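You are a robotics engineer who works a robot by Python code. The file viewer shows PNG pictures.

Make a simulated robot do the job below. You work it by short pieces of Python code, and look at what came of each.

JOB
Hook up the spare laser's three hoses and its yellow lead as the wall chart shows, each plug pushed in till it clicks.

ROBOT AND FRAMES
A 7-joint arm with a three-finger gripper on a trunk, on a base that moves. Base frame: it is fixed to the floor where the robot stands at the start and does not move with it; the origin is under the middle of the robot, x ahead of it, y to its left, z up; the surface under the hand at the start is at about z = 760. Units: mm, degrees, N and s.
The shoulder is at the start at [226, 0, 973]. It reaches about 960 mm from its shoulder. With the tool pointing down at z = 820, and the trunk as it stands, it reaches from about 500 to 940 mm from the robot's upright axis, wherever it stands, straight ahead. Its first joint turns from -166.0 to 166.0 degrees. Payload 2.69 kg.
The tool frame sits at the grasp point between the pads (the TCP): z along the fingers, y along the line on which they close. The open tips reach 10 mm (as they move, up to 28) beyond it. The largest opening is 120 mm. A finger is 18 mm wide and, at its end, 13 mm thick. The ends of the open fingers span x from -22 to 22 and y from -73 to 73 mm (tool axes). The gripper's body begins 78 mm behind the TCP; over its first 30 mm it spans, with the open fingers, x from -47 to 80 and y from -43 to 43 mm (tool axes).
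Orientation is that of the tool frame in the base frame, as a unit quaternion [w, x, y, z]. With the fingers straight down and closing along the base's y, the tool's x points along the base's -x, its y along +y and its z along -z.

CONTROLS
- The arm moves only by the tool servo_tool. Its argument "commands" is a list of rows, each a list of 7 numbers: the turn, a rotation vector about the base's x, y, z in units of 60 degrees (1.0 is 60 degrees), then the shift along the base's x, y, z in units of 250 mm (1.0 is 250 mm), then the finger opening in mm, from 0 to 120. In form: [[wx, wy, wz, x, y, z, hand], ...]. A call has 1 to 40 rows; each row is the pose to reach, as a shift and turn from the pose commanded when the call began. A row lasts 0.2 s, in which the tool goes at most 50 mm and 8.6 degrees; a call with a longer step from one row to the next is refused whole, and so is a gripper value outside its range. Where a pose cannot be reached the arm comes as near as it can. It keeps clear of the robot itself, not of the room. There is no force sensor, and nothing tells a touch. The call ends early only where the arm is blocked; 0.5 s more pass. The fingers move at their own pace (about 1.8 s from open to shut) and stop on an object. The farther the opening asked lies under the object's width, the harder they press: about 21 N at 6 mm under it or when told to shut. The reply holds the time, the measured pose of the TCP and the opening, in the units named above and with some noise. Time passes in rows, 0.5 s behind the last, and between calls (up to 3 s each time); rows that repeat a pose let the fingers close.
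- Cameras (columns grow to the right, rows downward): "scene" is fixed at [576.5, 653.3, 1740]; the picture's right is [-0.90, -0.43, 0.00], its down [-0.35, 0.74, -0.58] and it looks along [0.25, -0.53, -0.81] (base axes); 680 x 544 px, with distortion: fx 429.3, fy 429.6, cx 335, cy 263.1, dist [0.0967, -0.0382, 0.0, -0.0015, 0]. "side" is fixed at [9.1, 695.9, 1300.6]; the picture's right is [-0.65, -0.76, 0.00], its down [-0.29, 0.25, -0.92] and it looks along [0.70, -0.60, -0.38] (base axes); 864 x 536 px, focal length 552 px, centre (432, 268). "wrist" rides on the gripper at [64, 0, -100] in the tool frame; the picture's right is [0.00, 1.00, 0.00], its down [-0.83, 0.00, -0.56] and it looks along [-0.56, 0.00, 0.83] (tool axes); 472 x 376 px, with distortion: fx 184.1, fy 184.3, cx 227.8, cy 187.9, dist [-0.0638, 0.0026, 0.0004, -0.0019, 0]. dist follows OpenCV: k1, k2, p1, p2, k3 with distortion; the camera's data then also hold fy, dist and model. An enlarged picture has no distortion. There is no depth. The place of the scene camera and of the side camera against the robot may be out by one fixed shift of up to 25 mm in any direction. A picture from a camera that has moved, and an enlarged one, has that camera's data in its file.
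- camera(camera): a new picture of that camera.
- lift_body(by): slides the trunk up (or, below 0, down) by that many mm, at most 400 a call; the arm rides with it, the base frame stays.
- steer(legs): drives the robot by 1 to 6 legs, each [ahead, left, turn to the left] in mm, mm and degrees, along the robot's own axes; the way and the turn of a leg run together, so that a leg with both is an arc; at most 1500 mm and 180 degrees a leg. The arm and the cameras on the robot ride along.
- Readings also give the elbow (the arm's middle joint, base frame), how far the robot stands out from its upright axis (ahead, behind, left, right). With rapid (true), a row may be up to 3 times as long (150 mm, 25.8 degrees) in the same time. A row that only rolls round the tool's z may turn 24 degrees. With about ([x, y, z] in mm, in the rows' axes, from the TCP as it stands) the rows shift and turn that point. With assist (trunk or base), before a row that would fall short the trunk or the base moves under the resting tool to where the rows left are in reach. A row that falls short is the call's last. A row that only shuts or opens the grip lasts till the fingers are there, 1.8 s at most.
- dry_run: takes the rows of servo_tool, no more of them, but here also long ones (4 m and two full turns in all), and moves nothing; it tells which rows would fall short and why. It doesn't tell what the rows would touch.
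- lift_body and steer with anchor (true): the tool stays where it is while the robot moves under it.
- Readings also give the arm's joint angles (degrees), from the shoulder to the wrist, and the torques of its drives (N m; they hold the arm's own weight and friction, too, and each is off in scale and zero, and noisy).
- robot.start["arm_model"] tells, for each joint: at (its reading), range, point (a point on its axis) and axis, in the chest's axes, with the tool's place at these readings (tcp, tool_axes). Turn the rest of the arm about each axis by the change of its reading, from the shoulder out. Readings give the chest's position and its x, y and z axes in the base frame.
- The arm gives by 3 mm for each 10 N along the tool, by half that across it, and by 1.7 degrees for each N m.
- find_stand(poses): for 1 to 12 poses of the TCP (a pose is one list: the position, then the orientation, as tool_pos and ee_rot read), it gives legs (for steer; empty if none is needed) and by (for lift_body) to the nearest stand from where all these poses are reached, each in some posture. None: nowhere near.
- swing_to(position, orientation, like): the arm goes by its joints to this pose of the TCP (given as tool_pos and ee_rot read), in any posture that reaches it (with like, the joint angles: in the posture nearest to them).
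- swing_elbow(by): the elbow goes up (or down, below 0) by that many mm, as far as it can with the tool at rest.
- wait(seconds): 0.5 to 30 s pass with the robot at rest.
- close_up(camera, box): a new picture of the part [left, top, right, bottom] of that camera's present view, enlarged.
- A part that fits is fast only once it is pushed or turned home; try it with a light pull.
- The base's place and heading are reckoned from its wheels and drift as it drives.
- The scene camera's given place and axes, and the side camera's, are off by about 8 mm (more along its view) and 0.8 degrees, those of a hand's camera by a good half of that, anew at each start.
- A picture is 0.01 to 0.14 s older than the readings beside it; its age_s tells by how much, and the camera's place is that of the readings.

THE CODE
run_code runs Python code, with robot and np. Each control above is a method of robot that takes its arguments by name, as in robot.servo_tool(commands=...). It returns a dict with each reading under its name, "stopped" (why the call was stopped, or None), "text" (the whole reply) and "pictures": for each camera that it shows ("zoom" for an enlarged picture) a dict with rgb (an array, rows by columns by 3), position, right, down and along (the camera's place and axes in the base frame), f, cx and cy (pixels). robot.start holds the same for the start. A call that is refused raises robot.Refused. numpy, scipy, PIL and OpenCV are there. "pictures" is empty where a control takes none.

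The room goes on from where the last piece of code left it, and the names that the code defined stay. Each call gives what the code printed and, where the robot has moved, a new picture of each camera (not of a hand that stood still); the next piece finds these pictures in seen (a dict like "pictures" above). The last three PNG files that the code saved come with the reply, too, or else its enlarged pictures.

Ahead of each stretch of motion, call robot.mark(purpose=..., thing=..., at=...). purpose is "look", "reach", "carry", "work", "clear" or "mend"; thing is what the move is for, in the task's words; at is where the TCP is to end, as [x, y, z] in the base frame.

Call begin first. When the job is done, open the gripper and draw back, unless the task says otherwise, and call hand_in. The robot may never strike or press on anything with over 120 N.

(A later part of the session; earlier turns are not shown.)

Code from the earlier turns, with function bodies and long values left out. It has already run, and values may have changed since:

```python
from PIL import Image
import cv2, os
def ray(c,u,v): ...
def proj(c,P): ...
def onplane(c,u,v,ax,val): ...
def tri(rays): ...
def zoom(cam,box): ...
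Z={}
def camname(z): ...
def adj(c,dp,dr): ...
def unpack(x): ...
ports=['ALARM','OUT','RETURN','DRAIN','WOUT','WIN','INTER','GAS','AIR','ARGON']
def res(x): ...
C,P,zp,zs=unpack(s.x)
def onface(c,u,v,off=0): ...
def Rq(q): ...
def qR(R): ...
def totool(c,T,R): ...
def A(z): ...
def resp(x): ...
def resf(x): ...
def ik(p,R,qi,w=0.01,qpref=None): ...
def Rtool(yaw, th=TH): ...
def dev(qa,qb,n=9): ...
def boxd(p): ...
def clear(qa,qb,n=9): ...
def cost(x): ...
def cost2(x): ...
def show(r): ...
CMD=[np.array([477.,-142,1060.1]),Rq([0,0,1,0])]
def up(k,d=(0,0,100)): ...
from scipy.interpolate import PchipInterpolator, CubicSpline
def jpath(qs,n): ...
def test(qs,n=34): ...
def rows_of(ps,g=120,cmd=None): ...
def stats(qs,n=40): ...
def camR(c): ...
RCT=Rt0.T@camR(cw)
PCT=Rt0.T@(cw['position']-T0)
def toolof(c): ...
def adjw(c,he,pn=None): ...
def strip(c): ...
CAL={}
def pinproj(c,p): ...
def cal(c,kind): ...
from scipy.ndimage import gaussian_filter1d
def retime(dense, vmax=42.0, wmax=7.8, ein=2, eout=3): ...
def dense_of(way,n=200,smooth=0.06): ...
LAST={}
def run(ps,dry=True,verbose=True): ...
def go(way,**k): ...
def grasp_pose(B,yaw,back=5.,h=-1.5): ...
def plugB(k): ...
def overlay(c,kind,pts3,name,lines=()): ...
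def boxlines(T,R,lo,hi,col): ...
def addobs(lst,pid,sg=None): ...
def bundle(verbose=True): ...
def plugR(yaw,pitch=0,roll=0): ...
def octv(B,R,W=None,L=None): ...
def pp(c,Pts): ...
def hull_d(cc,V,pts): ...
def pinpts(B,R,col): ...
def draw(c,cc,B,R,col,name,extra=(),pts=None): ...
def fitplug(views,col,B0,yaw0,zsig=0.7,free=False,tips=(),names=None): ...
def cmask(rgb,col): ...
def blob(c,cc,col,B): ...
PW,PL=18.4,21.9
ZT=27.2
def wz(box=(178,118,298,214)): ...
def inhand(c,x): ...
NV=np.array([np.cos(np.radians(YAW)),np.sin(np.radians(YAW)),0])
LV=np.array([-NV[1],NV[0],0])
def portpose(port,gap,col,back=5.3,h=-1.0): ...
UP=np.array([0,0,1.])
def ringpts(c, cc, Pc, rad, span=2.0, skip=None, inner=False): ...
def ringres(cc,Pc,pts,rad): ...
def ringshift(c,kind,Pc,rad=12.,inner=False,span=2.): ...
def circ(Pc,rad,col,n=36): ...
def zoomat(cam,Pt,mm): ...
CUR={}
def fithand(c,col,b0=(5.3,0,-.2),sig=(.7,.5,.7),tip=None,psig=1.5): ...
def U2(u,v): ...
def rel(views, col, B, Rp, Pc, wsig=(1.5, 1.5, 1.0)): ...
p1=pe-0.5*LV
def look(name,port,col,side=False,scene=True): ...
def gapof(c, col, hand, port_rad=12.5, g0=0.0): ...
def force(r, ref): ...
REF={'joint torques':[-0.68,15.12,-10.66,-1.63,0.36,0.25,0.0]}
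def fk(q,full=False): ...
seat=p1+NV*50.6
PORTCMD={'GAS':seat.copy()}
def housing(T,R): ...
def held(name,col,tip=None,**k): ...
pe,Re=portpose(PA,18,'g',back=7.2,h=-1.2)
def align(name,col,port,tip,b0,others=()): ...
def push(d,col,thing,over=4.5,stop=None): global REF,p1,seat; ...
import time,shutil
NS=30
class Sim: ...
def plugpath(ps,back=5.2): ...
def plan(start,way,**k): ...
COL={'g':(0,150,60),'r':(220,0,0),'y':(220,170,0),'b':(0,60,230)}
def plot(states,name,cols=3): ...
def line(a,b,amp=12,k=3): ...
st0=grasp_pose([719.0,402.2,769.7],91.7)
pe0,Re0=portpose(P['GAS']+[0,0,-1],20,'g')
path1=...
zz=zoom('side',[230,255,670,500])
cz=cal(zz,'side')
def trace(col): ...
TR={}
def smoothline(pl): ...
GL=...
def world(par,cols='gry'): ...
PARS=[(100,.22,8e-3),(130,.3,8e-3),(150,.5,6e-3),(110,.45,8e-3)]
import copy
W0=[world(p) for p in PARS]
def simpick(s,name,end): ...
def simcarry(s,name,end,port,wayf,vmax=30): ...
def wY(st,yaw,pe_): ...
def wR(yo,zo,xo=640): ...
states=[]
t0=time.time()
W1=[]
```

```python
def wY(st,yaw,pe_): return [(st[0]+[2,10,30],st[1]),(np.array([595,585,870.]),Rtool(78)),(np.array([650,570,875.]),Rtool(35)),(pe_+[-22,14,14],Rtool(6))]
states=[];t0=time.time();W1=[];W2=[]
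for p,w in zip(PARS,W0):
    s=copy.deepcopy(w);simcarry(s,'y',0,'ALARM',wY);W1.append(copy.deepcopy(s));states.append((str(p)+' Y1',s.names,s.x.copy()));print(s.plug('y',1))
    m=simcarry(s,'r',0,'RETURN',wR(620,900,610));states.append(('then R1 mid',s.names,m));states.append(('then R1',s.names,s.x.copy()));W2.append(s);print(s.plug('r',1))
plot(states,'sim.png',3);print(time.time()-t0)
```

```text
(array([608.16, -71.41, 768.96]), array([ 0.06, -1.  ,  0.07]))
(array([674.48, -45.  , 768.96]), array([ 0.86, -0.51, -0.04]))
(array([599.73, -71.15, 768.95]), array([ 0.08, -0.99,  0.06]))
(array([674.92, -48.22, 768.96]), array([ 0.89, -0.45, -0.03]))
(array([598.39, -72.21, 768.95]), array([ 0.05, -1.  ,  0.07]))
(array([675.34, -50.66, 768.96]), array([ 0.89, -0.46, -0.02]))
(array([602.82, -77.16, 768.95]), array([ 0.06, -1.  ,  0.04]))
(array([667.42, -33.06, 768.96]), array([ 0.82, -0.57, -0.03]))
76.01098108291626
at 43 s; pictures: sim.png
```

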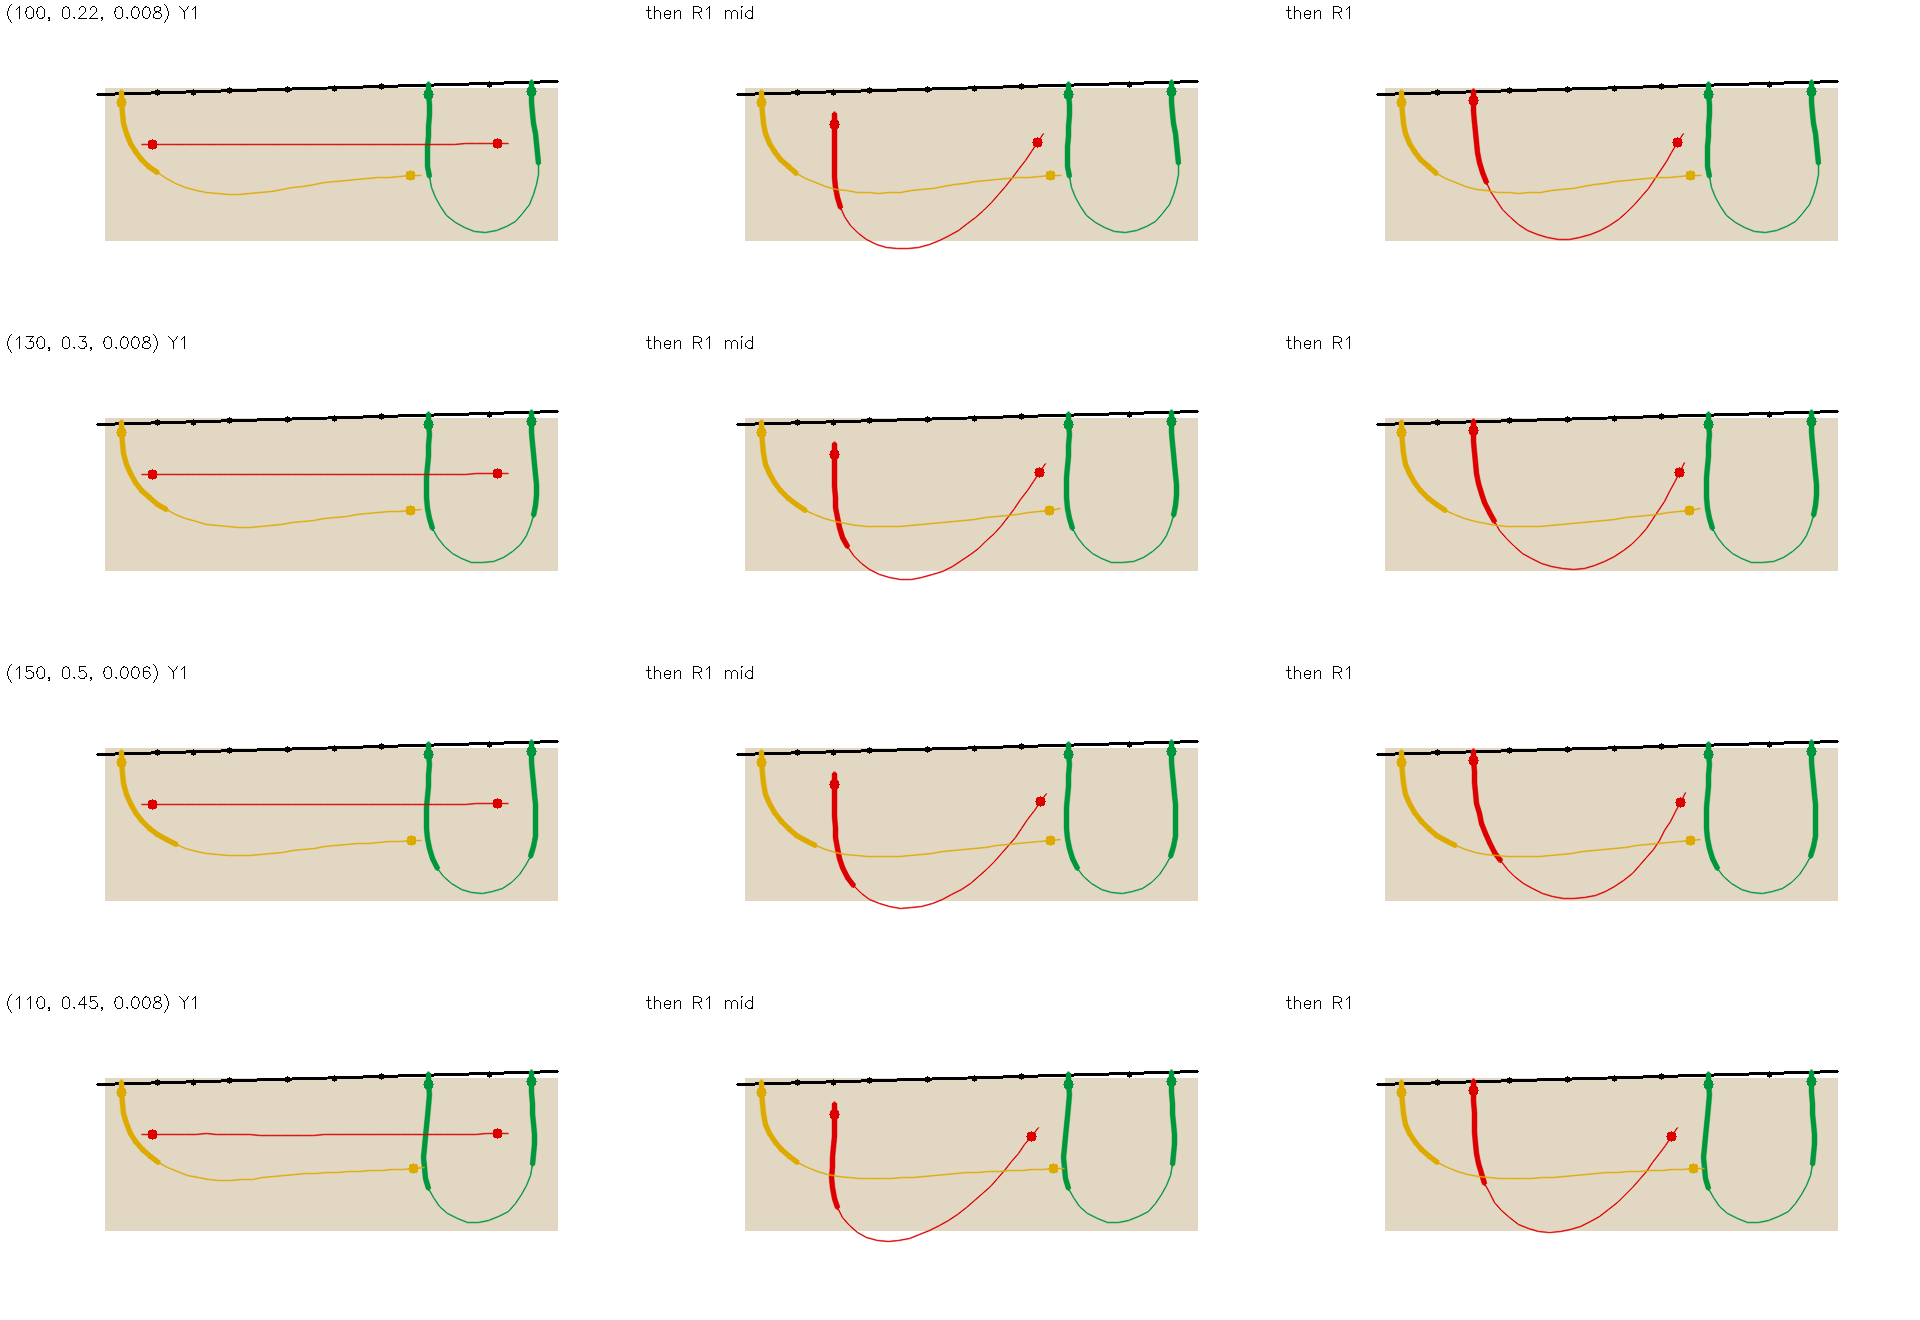

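```python
def release(thing,neutral):
    robot.mark(purpose='clear',thing=thing,at=(neutral+[-16,0,28]).round(0).tolist())
    return run([(neutral-NV*1.2,CMD[1],6),(neutral-NV*.8,CMD[1],32)],verbose=False)
sA=seat+NV*.6;PORTCMD['ARGON']=sA.copy()
release('green plug in the ARGON port',sA)
By,yy=plugB('yL');By[2]=769;pg,Rg=grasp_pose(By,yy,6.5,-1.3);print(By,yy)
robot.mark(purpose='reach',thing="yellow lead's left plug",at=pg.round(0).tolist())
r=go([(sA+[-16,0,30],Re,32),(np.array([690,-230,905.]),Rtool(10),32),(np.array([600,130,910.]),Rtool(62),32),(pg+[0,-14,62],Rg,32)])
def measure(name,col,B0,yaw0,extra=(),zsig=1.0):
    CUR.clear();CUR['wrist']=robot.camera(camera='wrist')['pictures']['wrist'];a=np.array([np.cos(np.radians(yaw0)),np.sin(np.radians(yaw0)),0])
    Z['w_'+name]=zoomat('wrist',np.array(B0)+a*8,95);views=[(Z['w_'+name],'wrist')]
    for cam in extra:
        CUR[cam]=robot.camera(camera=cam)['pictures'][cam];c=zoomat(cam,np.array(B0)+a*8,130);views.append((c,cam))
    CUR.clear()
    x,c_=fitplug(views,col,B0,yaw0,zsig=zsig);T,R=toolof(Z['w_'+name]);print('plug',x[:6],'cost',round(c_,1),'in hand',inhand(Z['w_'+name],x),'meas-cmd',T-CMD[0]);return x
CAL['zp']=769.0
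x=measure('q1','y',By,yy,('side',))
```

```text
[566.37 393.62 769.  ] 93.89472755527008
None t 47.8 pos [566.1, 365.8, 855.9] rot [-0.087, 0.726, -0.676, -0.093] open 31.4 
 q [-97.8, 103.2, 82.7, 109.2, -90.8, -96.4, -105.5] elbow [213.1, 351.0, 1056.7] chest [126.3, 0.3, 972.2] base [1.4, -1.3, -0.1] 
 tq [0.44, 15.79, -10.15, -2.2, 0.44, -0.19, -0.03]
 err [-1.2 -0.3 -0.1] [-0.37 -0.06  0.19]
plug [567.61 393.59 768.93  94.22  -0.13  -0.01] cost 9.5 in hand (array([ 20.2 ,  -0.44, -60.08]), np.float64(0.19360308067615534), np.float64(0.11097037964726773)) meas-cmd [ 1.66  0.63 -0.58]
at 48 s; pictures: scene, wrist, side, f0.png, f1.png
```

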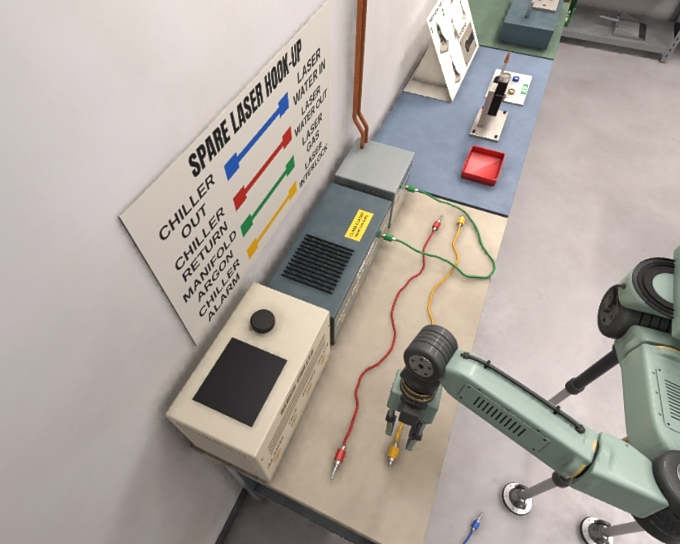

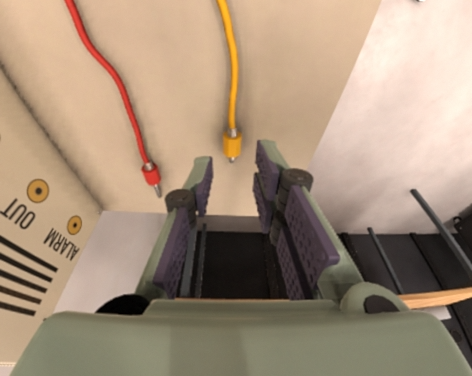

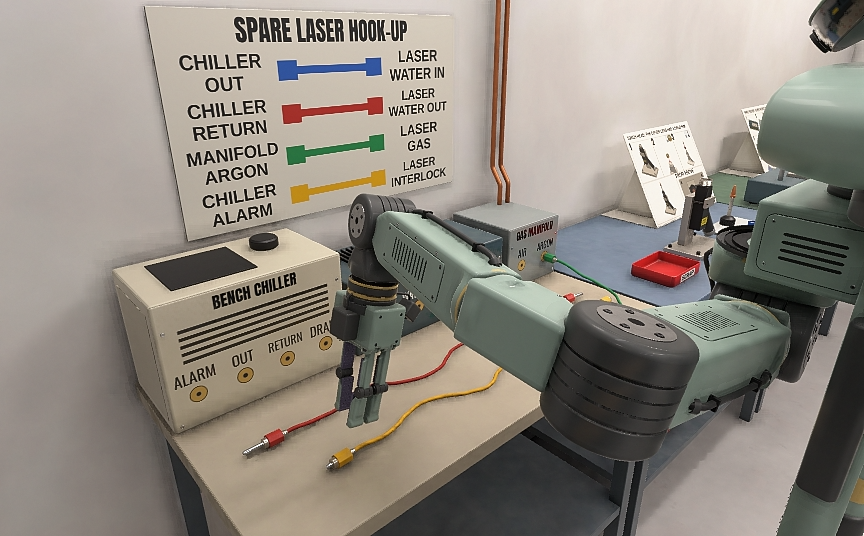

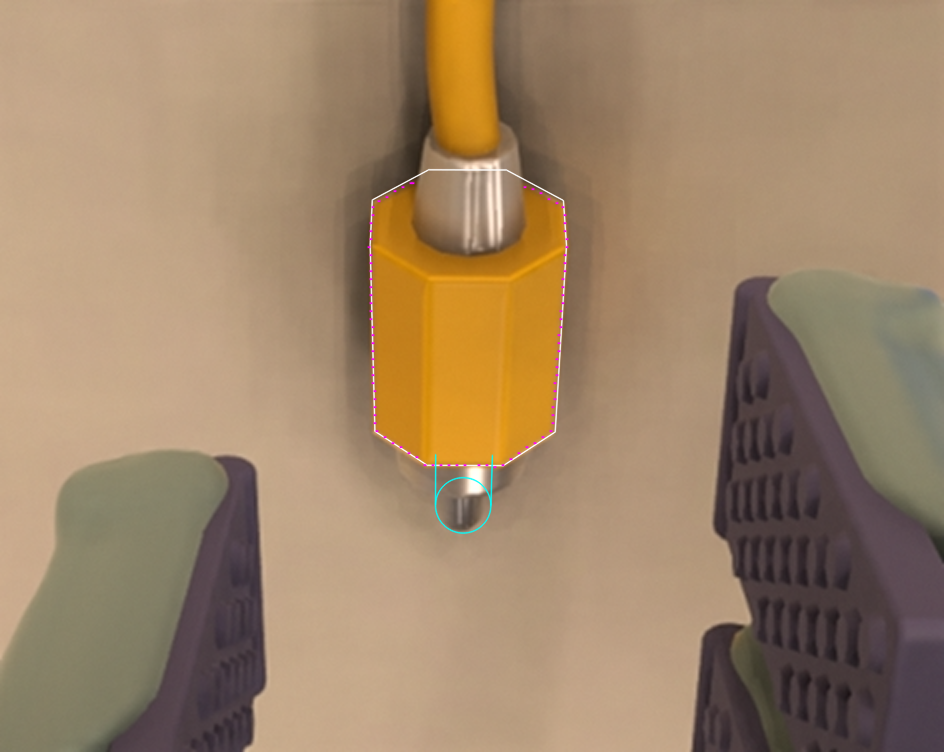

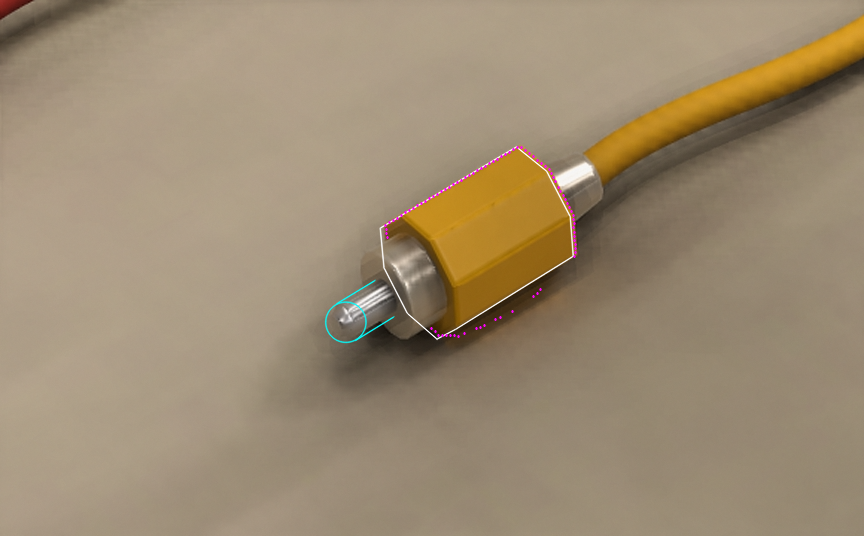

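```python
def recam(c):
    c=dict(c);T,R=CMD;M=R@RCT;c['position']=T+R@PCT;c['right'],c['down'],c['along']=M[:,0],M[:,1],M[:,2];return c
def refit(name,col,B0,yaw0,zsig=.3):
    x,c_=fitplug([(recam(Z['w_'+name]),'wrist')],col,B0,yaw0,zsig=zsig);print('refit',x[:6],round(c_,1));return x
def grab(x,col,name,zt=794.0,back=6.5):
    global pg,Rg
    pg,Rg=grasp_pose(x[:3],x[3],back,-1.3);pg[2]=zt;d=CMD[0]-pg
    ps=retime(dense_of([(pg+[d[0]*.12,d[1]*.12,26],Rg,32),(pg,Rg,31)]),vmax=24)+[(pg,Rg,6)]
    r=run(ps);return held('w_'+name,col,b0=(back,0,1))
x=refit('q1','y',By,yy)
xh=grab(x,'y','q2')
```

```text
refit [565.9  393.97 769.    93.61  -0.05   0.22] 1.0
None t 50.0 pos [566.4, 380.0, 793.6] rot [-0.088, 0.722, -0.68, -0.094] open 18.7 
 q [-98.1, 98.7, 89.1, 109.6, -84.2, -91.9, -105.0] elbow [209.7, 356.0, 1028.0] chest [125.8, 0.3, 974.4] base [1.4, -1.3, -0.1] 
 tq [-0.05, 16.31, -10.31, -1.23, 0.34, -0.07, 0.04]
 err [-0.4 -0.5 -0.4] [-0.21  0.03 -0.17]
[ 6.01  0.13  1.55 -0.05 -2.22 -0.11]
at 50 s; pictures: scene, wrist, side, f0.png, o1.png
```

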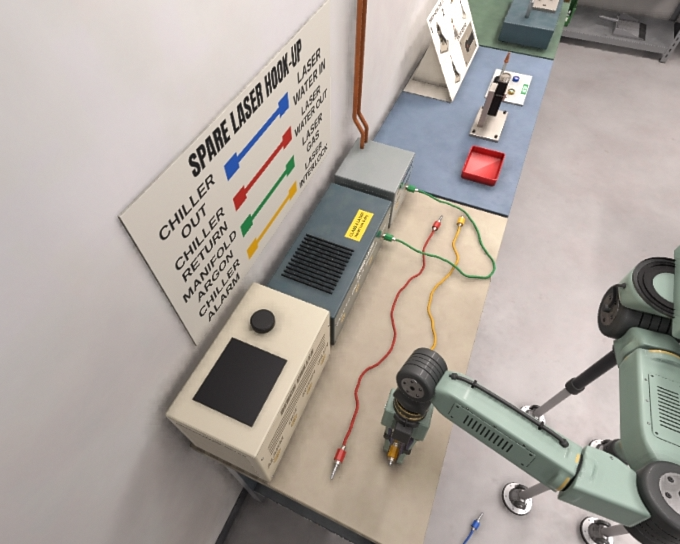

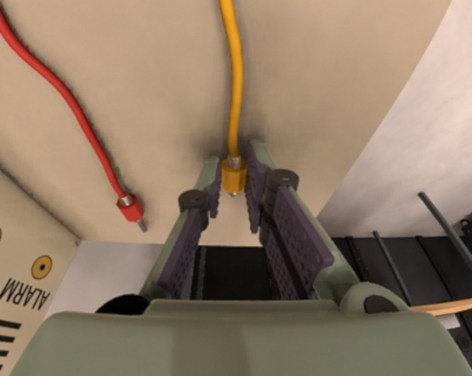

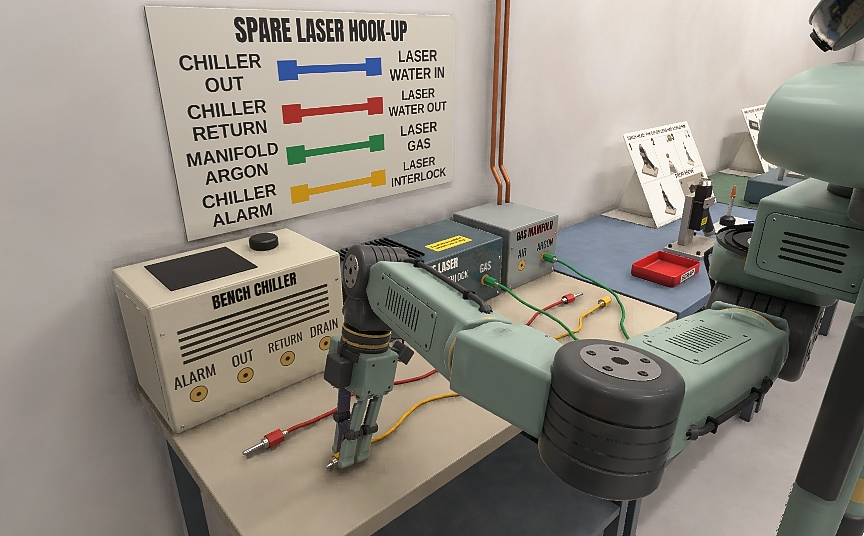

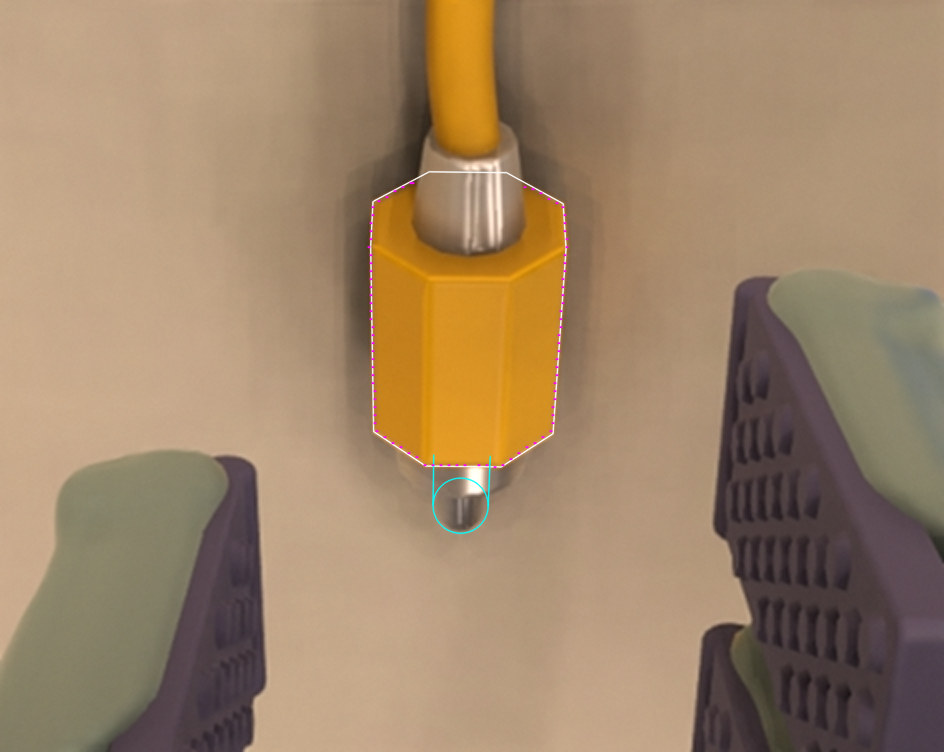

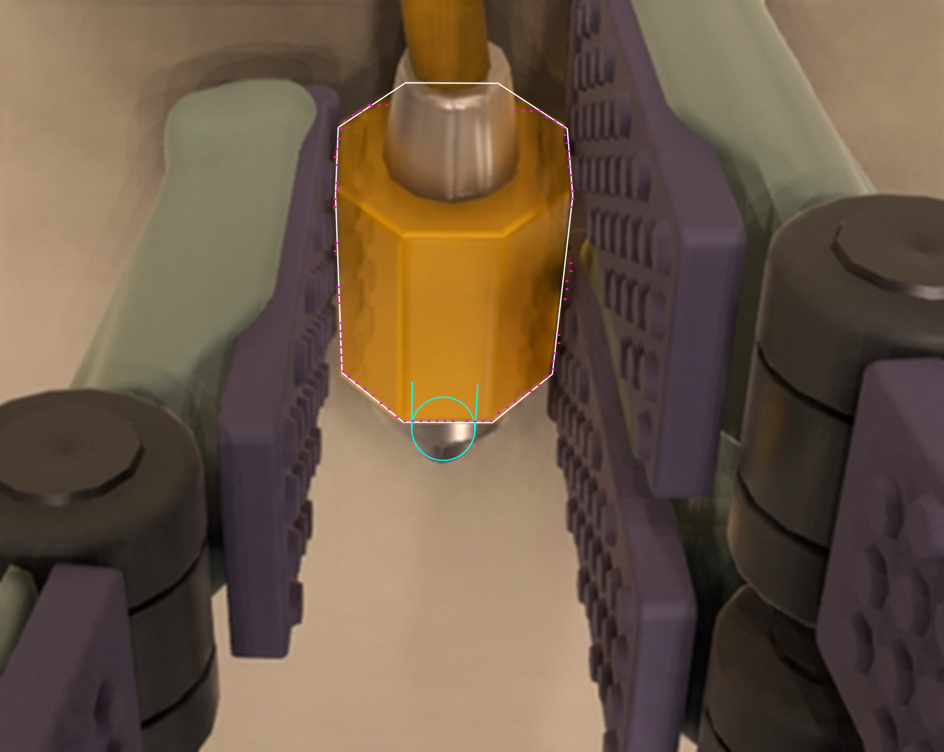

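```python
PAL=P['ALARM']+[0,1.0,-1.0]
pe,Re=portpose(PAL,18,'y',back=6.5,h=-1.1)
robot.mark(purpose='carry',thing="yellow lead's plug to the chiller's ALARM port",at=(pe+NV*27).round(0).tolist())
r=go([(pg+[1,10,26],Rg,6),(np.array([580,520,850.]),Rtool(88),6),(np.array([600,598,868.]),Rtool(74),6)],vmax=28)
```

```text
None t 52.8 pos [599.1, 597.0, 867.6] rot [0.102, -0.598, 0.791, 0.077] open 19.1 
 q [-87.2, 100.0, 86.1, 60.3, -85.8, -88.4, -47.5] elbow [277.7, 353.6, 1040.2] chest [125.9, 0.3, 974.5] base [1.4, -1.3, -0.1] 
 tq [-0.31, 24.06, -8.63, -0.75, 0.42, 0.44, 0.08]
 err [-0.9 -1.  -0.4] [-0.3   0.08  0.18]
at 53 s; pictures: scene, wrist, side
```

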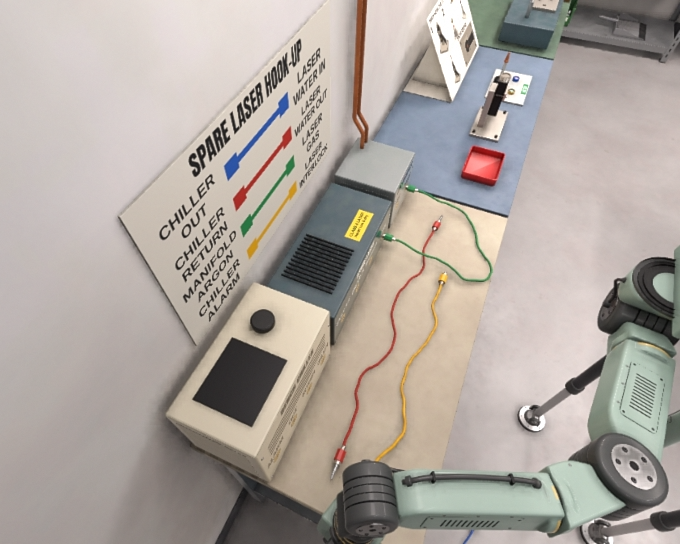

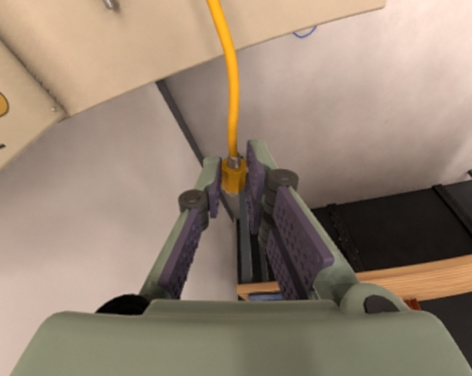

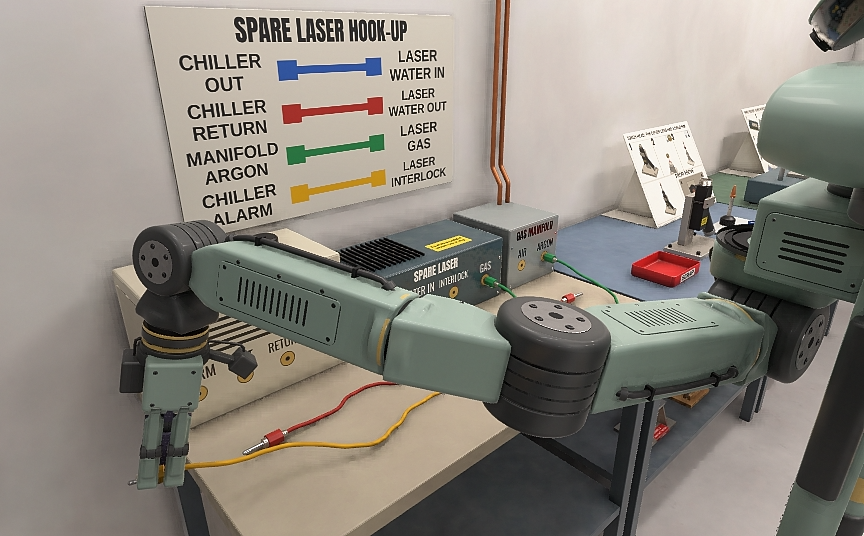

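```python
print('blue seen at',[onplane(cal(seen['wrist'],'wrist'),*uv,2,3).round(0) for uv in [(293,34),(303,37),(316,27)]],onplane(cal(seen['scene'],'scene'),443,279,2,769))
r=go([(np.array([655,575,872.]),Rtool(35),6),(pe+[-20,14,12],Rtool(6),6),(pe,Re,6)],vmax=26)
def before(name,col,port,b0,cams=('scene','side')):
    xh,B,Rp=held('w_'+name,col,b0=b0)
    for i,cam in enumerate(cams):
        CUR[cam]=robot.camera(camera=cam)['pictures'][cam];k={'scene':'sc_','side':'s_'}[cam]+name
        Z[k]=zoomat(cam,port-NV*22,110 if cam=='scene' else 130);draw(Z[k],cal(Z[k],cam),B,Rp,col,f'o{i+2}.png',extra=circ(port,12.5,(255,0,0)))
    CUR.clear()
before('q3','y',PAL,(6.5,0,1))
```

```text
blue seen at [array([363., 693.,   3.]), array([324., 714.,   3.]), array([271., 691.,   3.])] [596.   -71.38 769.  ]
None t 55.8 pos [713.1, 505.7, 838.7] rot [0.131, -0.014, 0.991, 0.001] open 19.1 
 q [-78.2, 94.3, 81.2, 57.1, -93.9, -85.4, 18.9] elbow [335.8, 343.5, 1004.3] chest [127.8, -0.7, 973.6] base [1.4, -1.3, -0.1] 
 tq [-0.83, 23.63, -9.47, 0.37, -0.05, 0.55, -0.06]
 err [-0.7 -0.2 -0.9] [-0.09 -0.06  0.01]
[ 6.54  0.01  1.09  0.05 -2.29 -0.52]
at 56 s; pictures: scene, wrist, side, o1.png, o2.png, o3.png
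```

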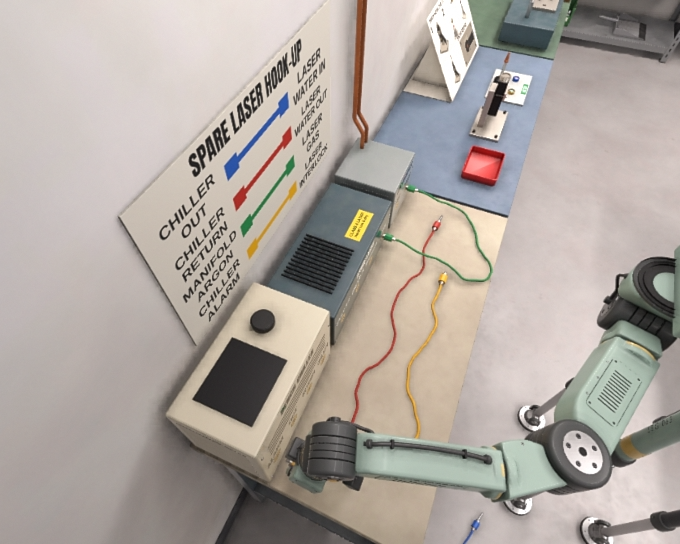

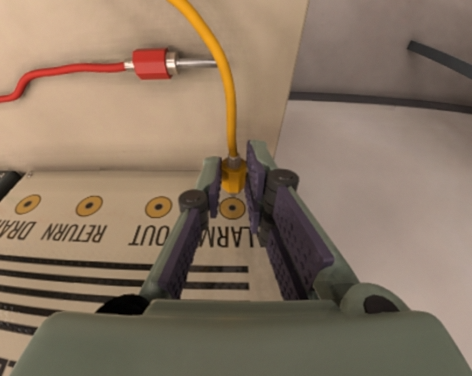

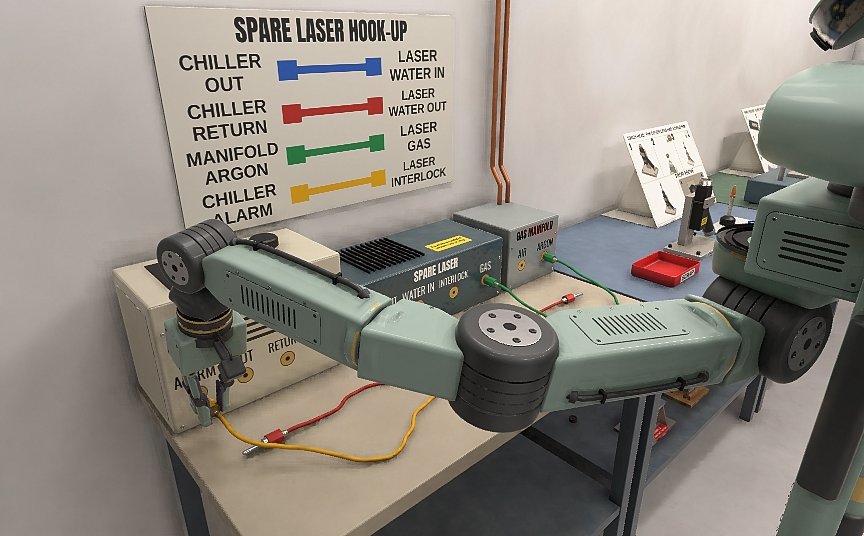

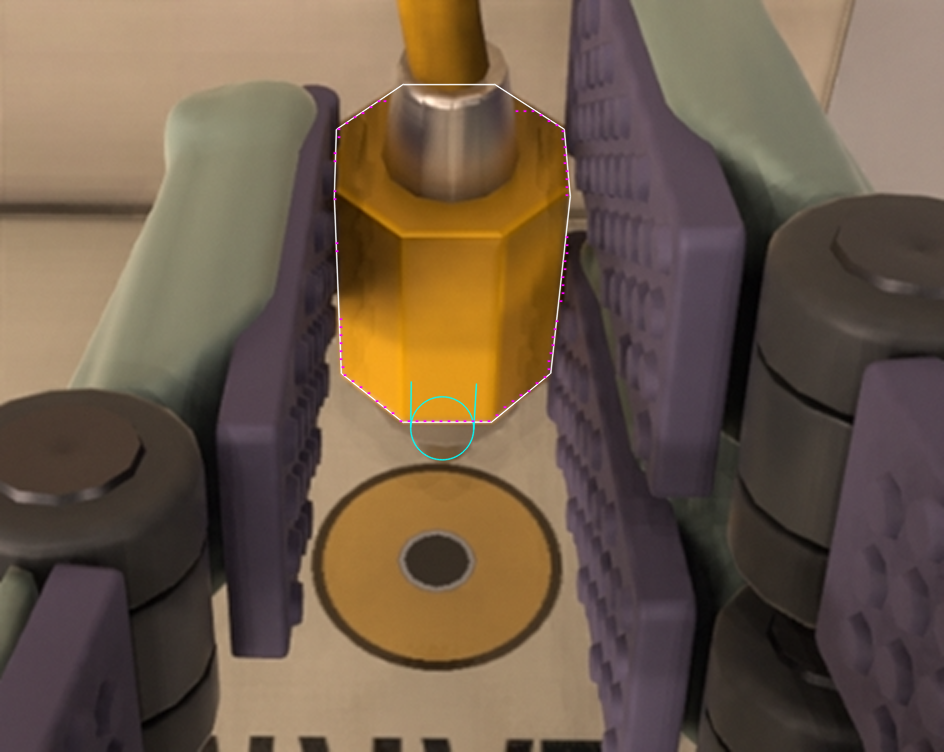

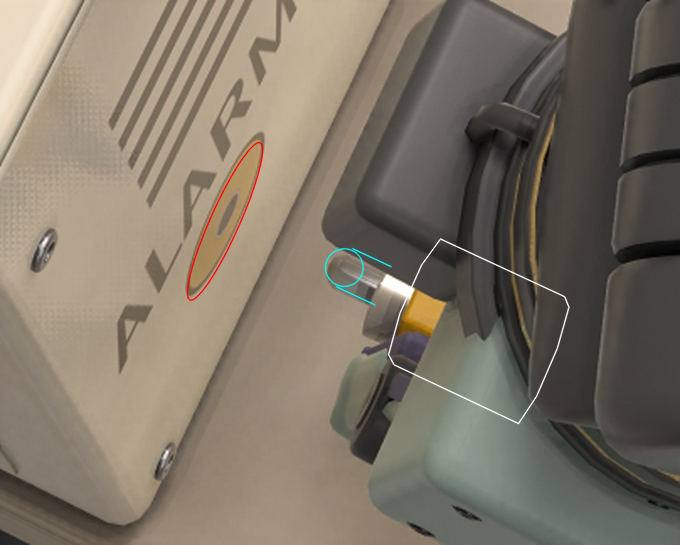

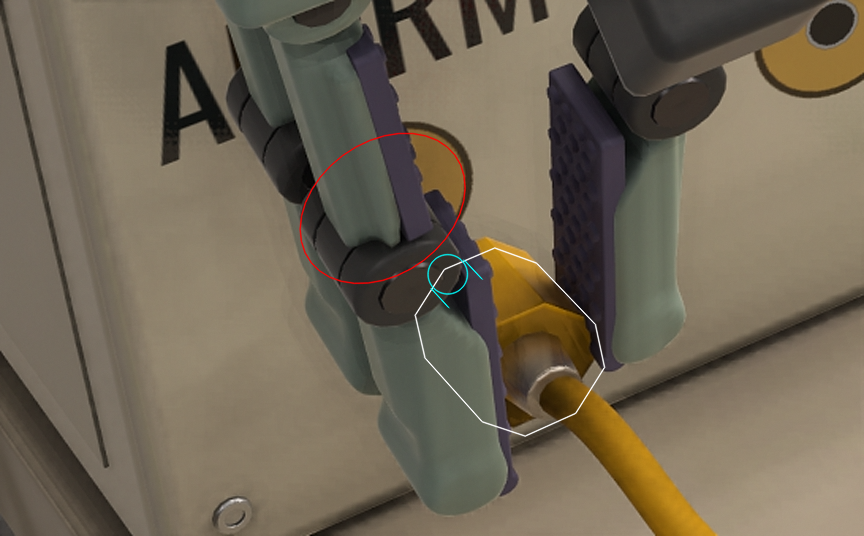

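```python
PIN={'y':9.3}
def pinpts(B,R,col): return B+R[:,0]*(PL/2+6+PIN.get(col,30))
for L_ in(8.5,9,9.5,10):
    PIN['y']=L_;print(L_,fithand(Z['w_q2'],'y',b0=(6.5,0,1),tip=U2(443,429))[0])
PIN['y']=9.0
d,xh=align('w_q3','y',PAL,(442,428,437,561),(6.5,0,1),[(Z['sc_q3'],'scene',(347,272),(227.5,215))])
print(ringshift(Z['w_q3'],'wrist',onface(cal(Z['w_q3'],'wrist'),*U2(437,564),off=(PAL-P['WIN'])@NV),11.9))
```

```text
8.5 [ 6.35  0.14  1.15 -0.11 -0.17 -0.03]
9 [ 6.35  0.15  1.16 -0.09 -0.22 -0.02]
9.5 [ 6.25  0.14  1.28 -0.06 -0.97 -0.06]
10 [ 6.06  0.14  1.49 -0.03 -1.99 -0.08]
hand [ 6.76  0.02  0.83  0.02 -0.54 -0.39] axis yaw/pitch 0.17488463893077544 -0.4335018558126 
port [772.39 505.8  813.43] ring r 3.9168957104480606 
wrist only [-17.92   0.07  -0.71]
all (array([-18.29,   0.03,  -0.28]), array([-0.05, -0.02,  0.21,  0.31,  0.04, -0.22]), np.float64(0.1375126300486015))
(array([-0.07, -0.3 , 11.78]), 72, np.float64(0.036761321371409646))
at 56 s; pictures: none, as the robot has not moved
```

```python
def push(d,col,thing,over=6.8):
    global p1,seat,REF
    REF={'joint torques':LAST['r']['joint torques']};L_=PIN.get(col,30)
    R=CMD[1];p0=CMD[0].copy();p1=p0-d[1]*LV-d[2]*UP;g=-d[0];seat=p1+NV*(g+L_)
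    robot.mark(purpose='work',thing=thing,at=seat.round(0).tolist())
    ss=[min(4,g*.3)];end=g+L_+over
    while ss[-1]<end-1e-6:
        s_=ss[-1];step=6 if s_<g-8 else 3.5 if s_<g+4 else 6 if s_<end-14 else 3
        ss.append(min(end,s_+step))
    r=run([(p1+NV*s_,R,6) for s_ in ss]);print('force',force(r,REF));return r
r=push(d,'y',"push the yellow plug into the chiller's ALARM port")
look('q4',PAL,'y',side=True);print(fithand(Z['w_q4'],'y',b0=(6.5,0,1))[0],gapof(Z['w_q4'],'y',xh,11.9))
```

```text
None t 58.0 pos [743.6, 505.9, 840.2] rot [0.124, -0.014, 0.992, -0.002] open 18.4 
 q [-70.9, 94.6, 81.0, 46.4, -92.9, -86.8, 22.5] elbow [376.8, 326.0, 1009.6] chest [127.4, -0.8, 973.6] base [1.4, -1.3, -0.1] 
 tq [3.49, 26.17, -9.72, 1.53, -0.3, 3.83, 0.01]
 err [-4.3 -1.   0.3] [-0.45  0.74 -0.04]
force [12.28  3.88]
[-5.81 -0.95 17.5   4.93  8.5   0.96] (array([-0.65, -0.17]), 19)
at 58 s; pictures: scene, wrist, side, o1.png, o2.png, o3.png
```

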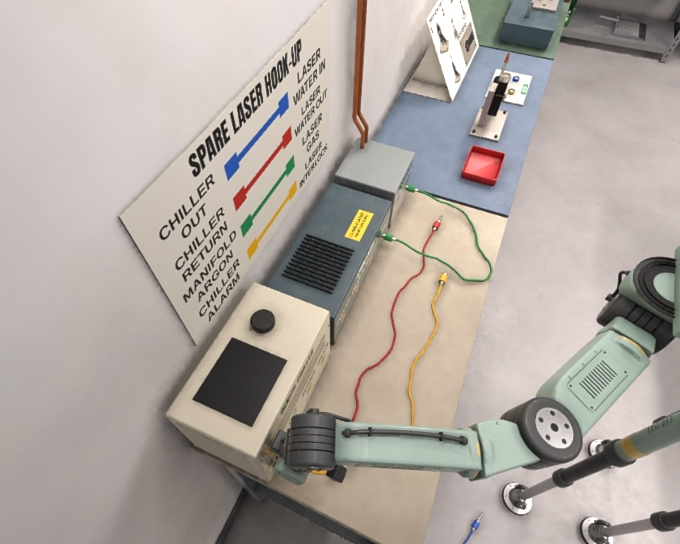

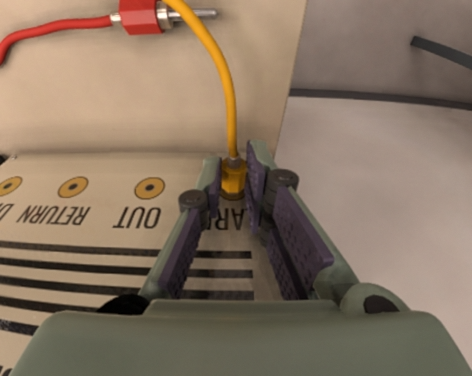

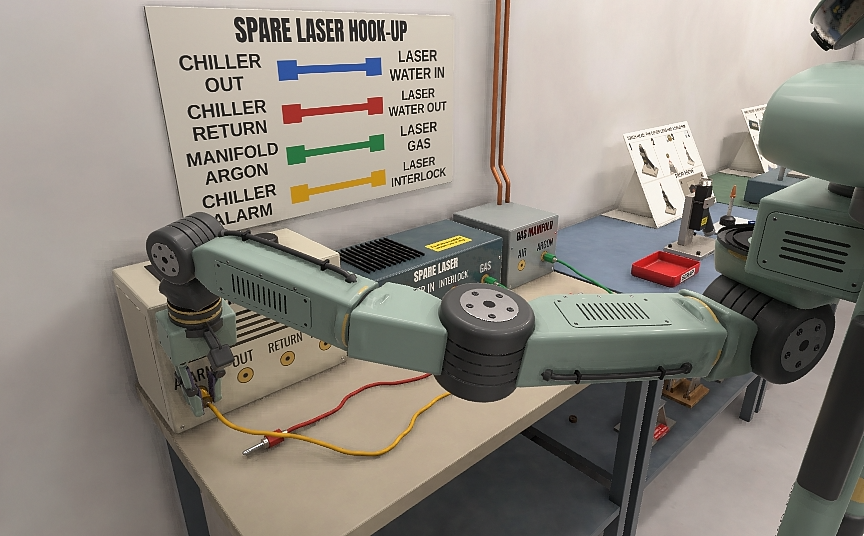

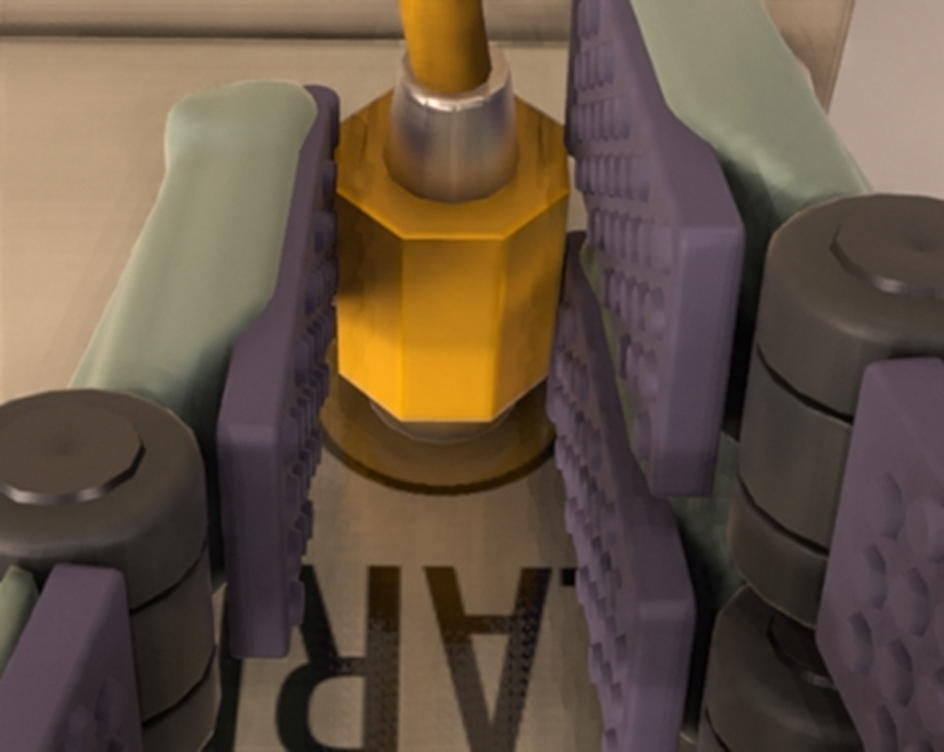

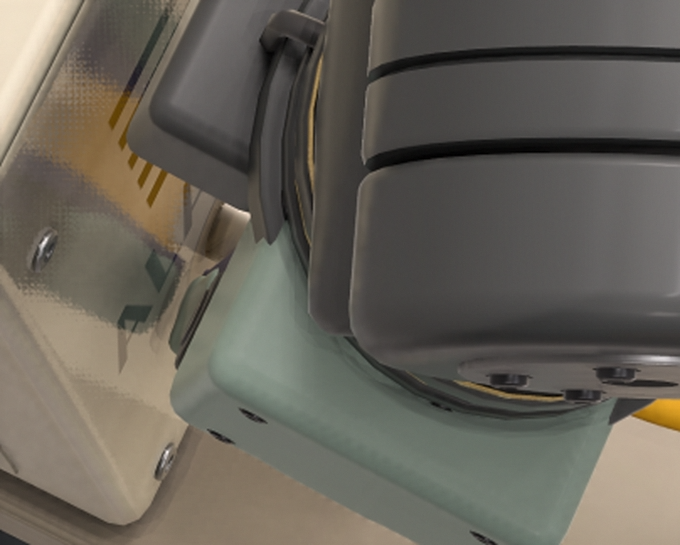

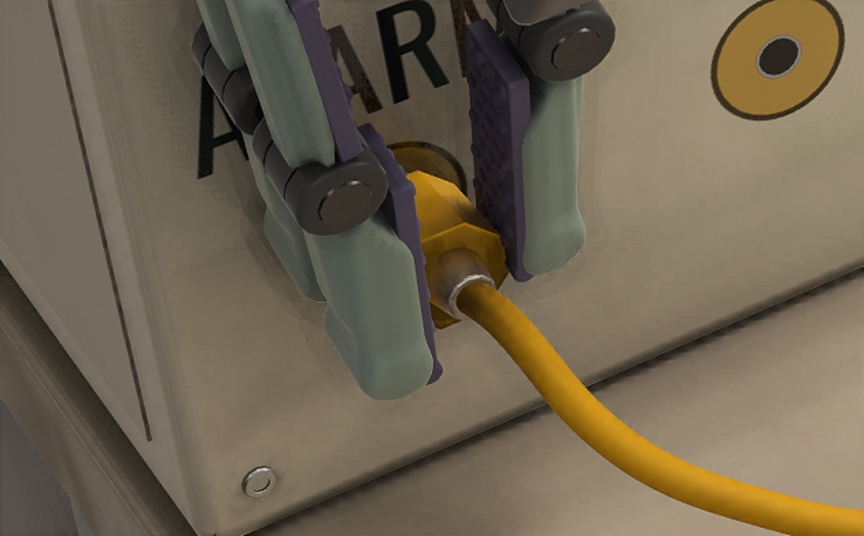

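```python
def pull(name,col,rad,to=-3.0):
    r=run([(seat+NV*s_,CMD[1],6) for s_ in (2.5,-1,to)]);print('force',force(r,REF))
    Z['w_'+name]=wz((186,148,286,228));print('gap',gapof(Z['w_'+name],col,xh,rad));draw(Z['w_'+name],None,None,None,col,'o1.png')
pull('q5','y',11.9)
Z['w_q6']=zoom('wrist',[90,0,250,110]);draw(Z['w_q6'],None,None,None,'r','o2.png')
Z['s_q6']=zoom('side',[200,395,344,484]);draw(Z['s_q6'],None,None,None,'r','o3.png')
```

```text
None t 58.9 pos [741.8, 506.3, 838.8] rot [0.135, -0.013, 0.991, 0.002] open 18.4 
 q [-72.8, 94.1, 80.5, 49.6, -92.7, -85.4, 21.4] elbow [366.5, 331.2, 1007.8] chest [127.3, -0.2, 976.1] base [1.7, -1.3, -0.1] 
 tq [-3.58, 24.23, -7.33, -0.6, 0.44, -1.35, 0.05]
 err [ 3.7 -0.3 -1.1] [ 0.04 -0.51 -0.09]
force [-7.7  -0.88]
gap (array([-0.54, -0.2 ]), 18)
at 59 s; pictures: scene, wrist, side, o1.png, o2.png, o3.png
```

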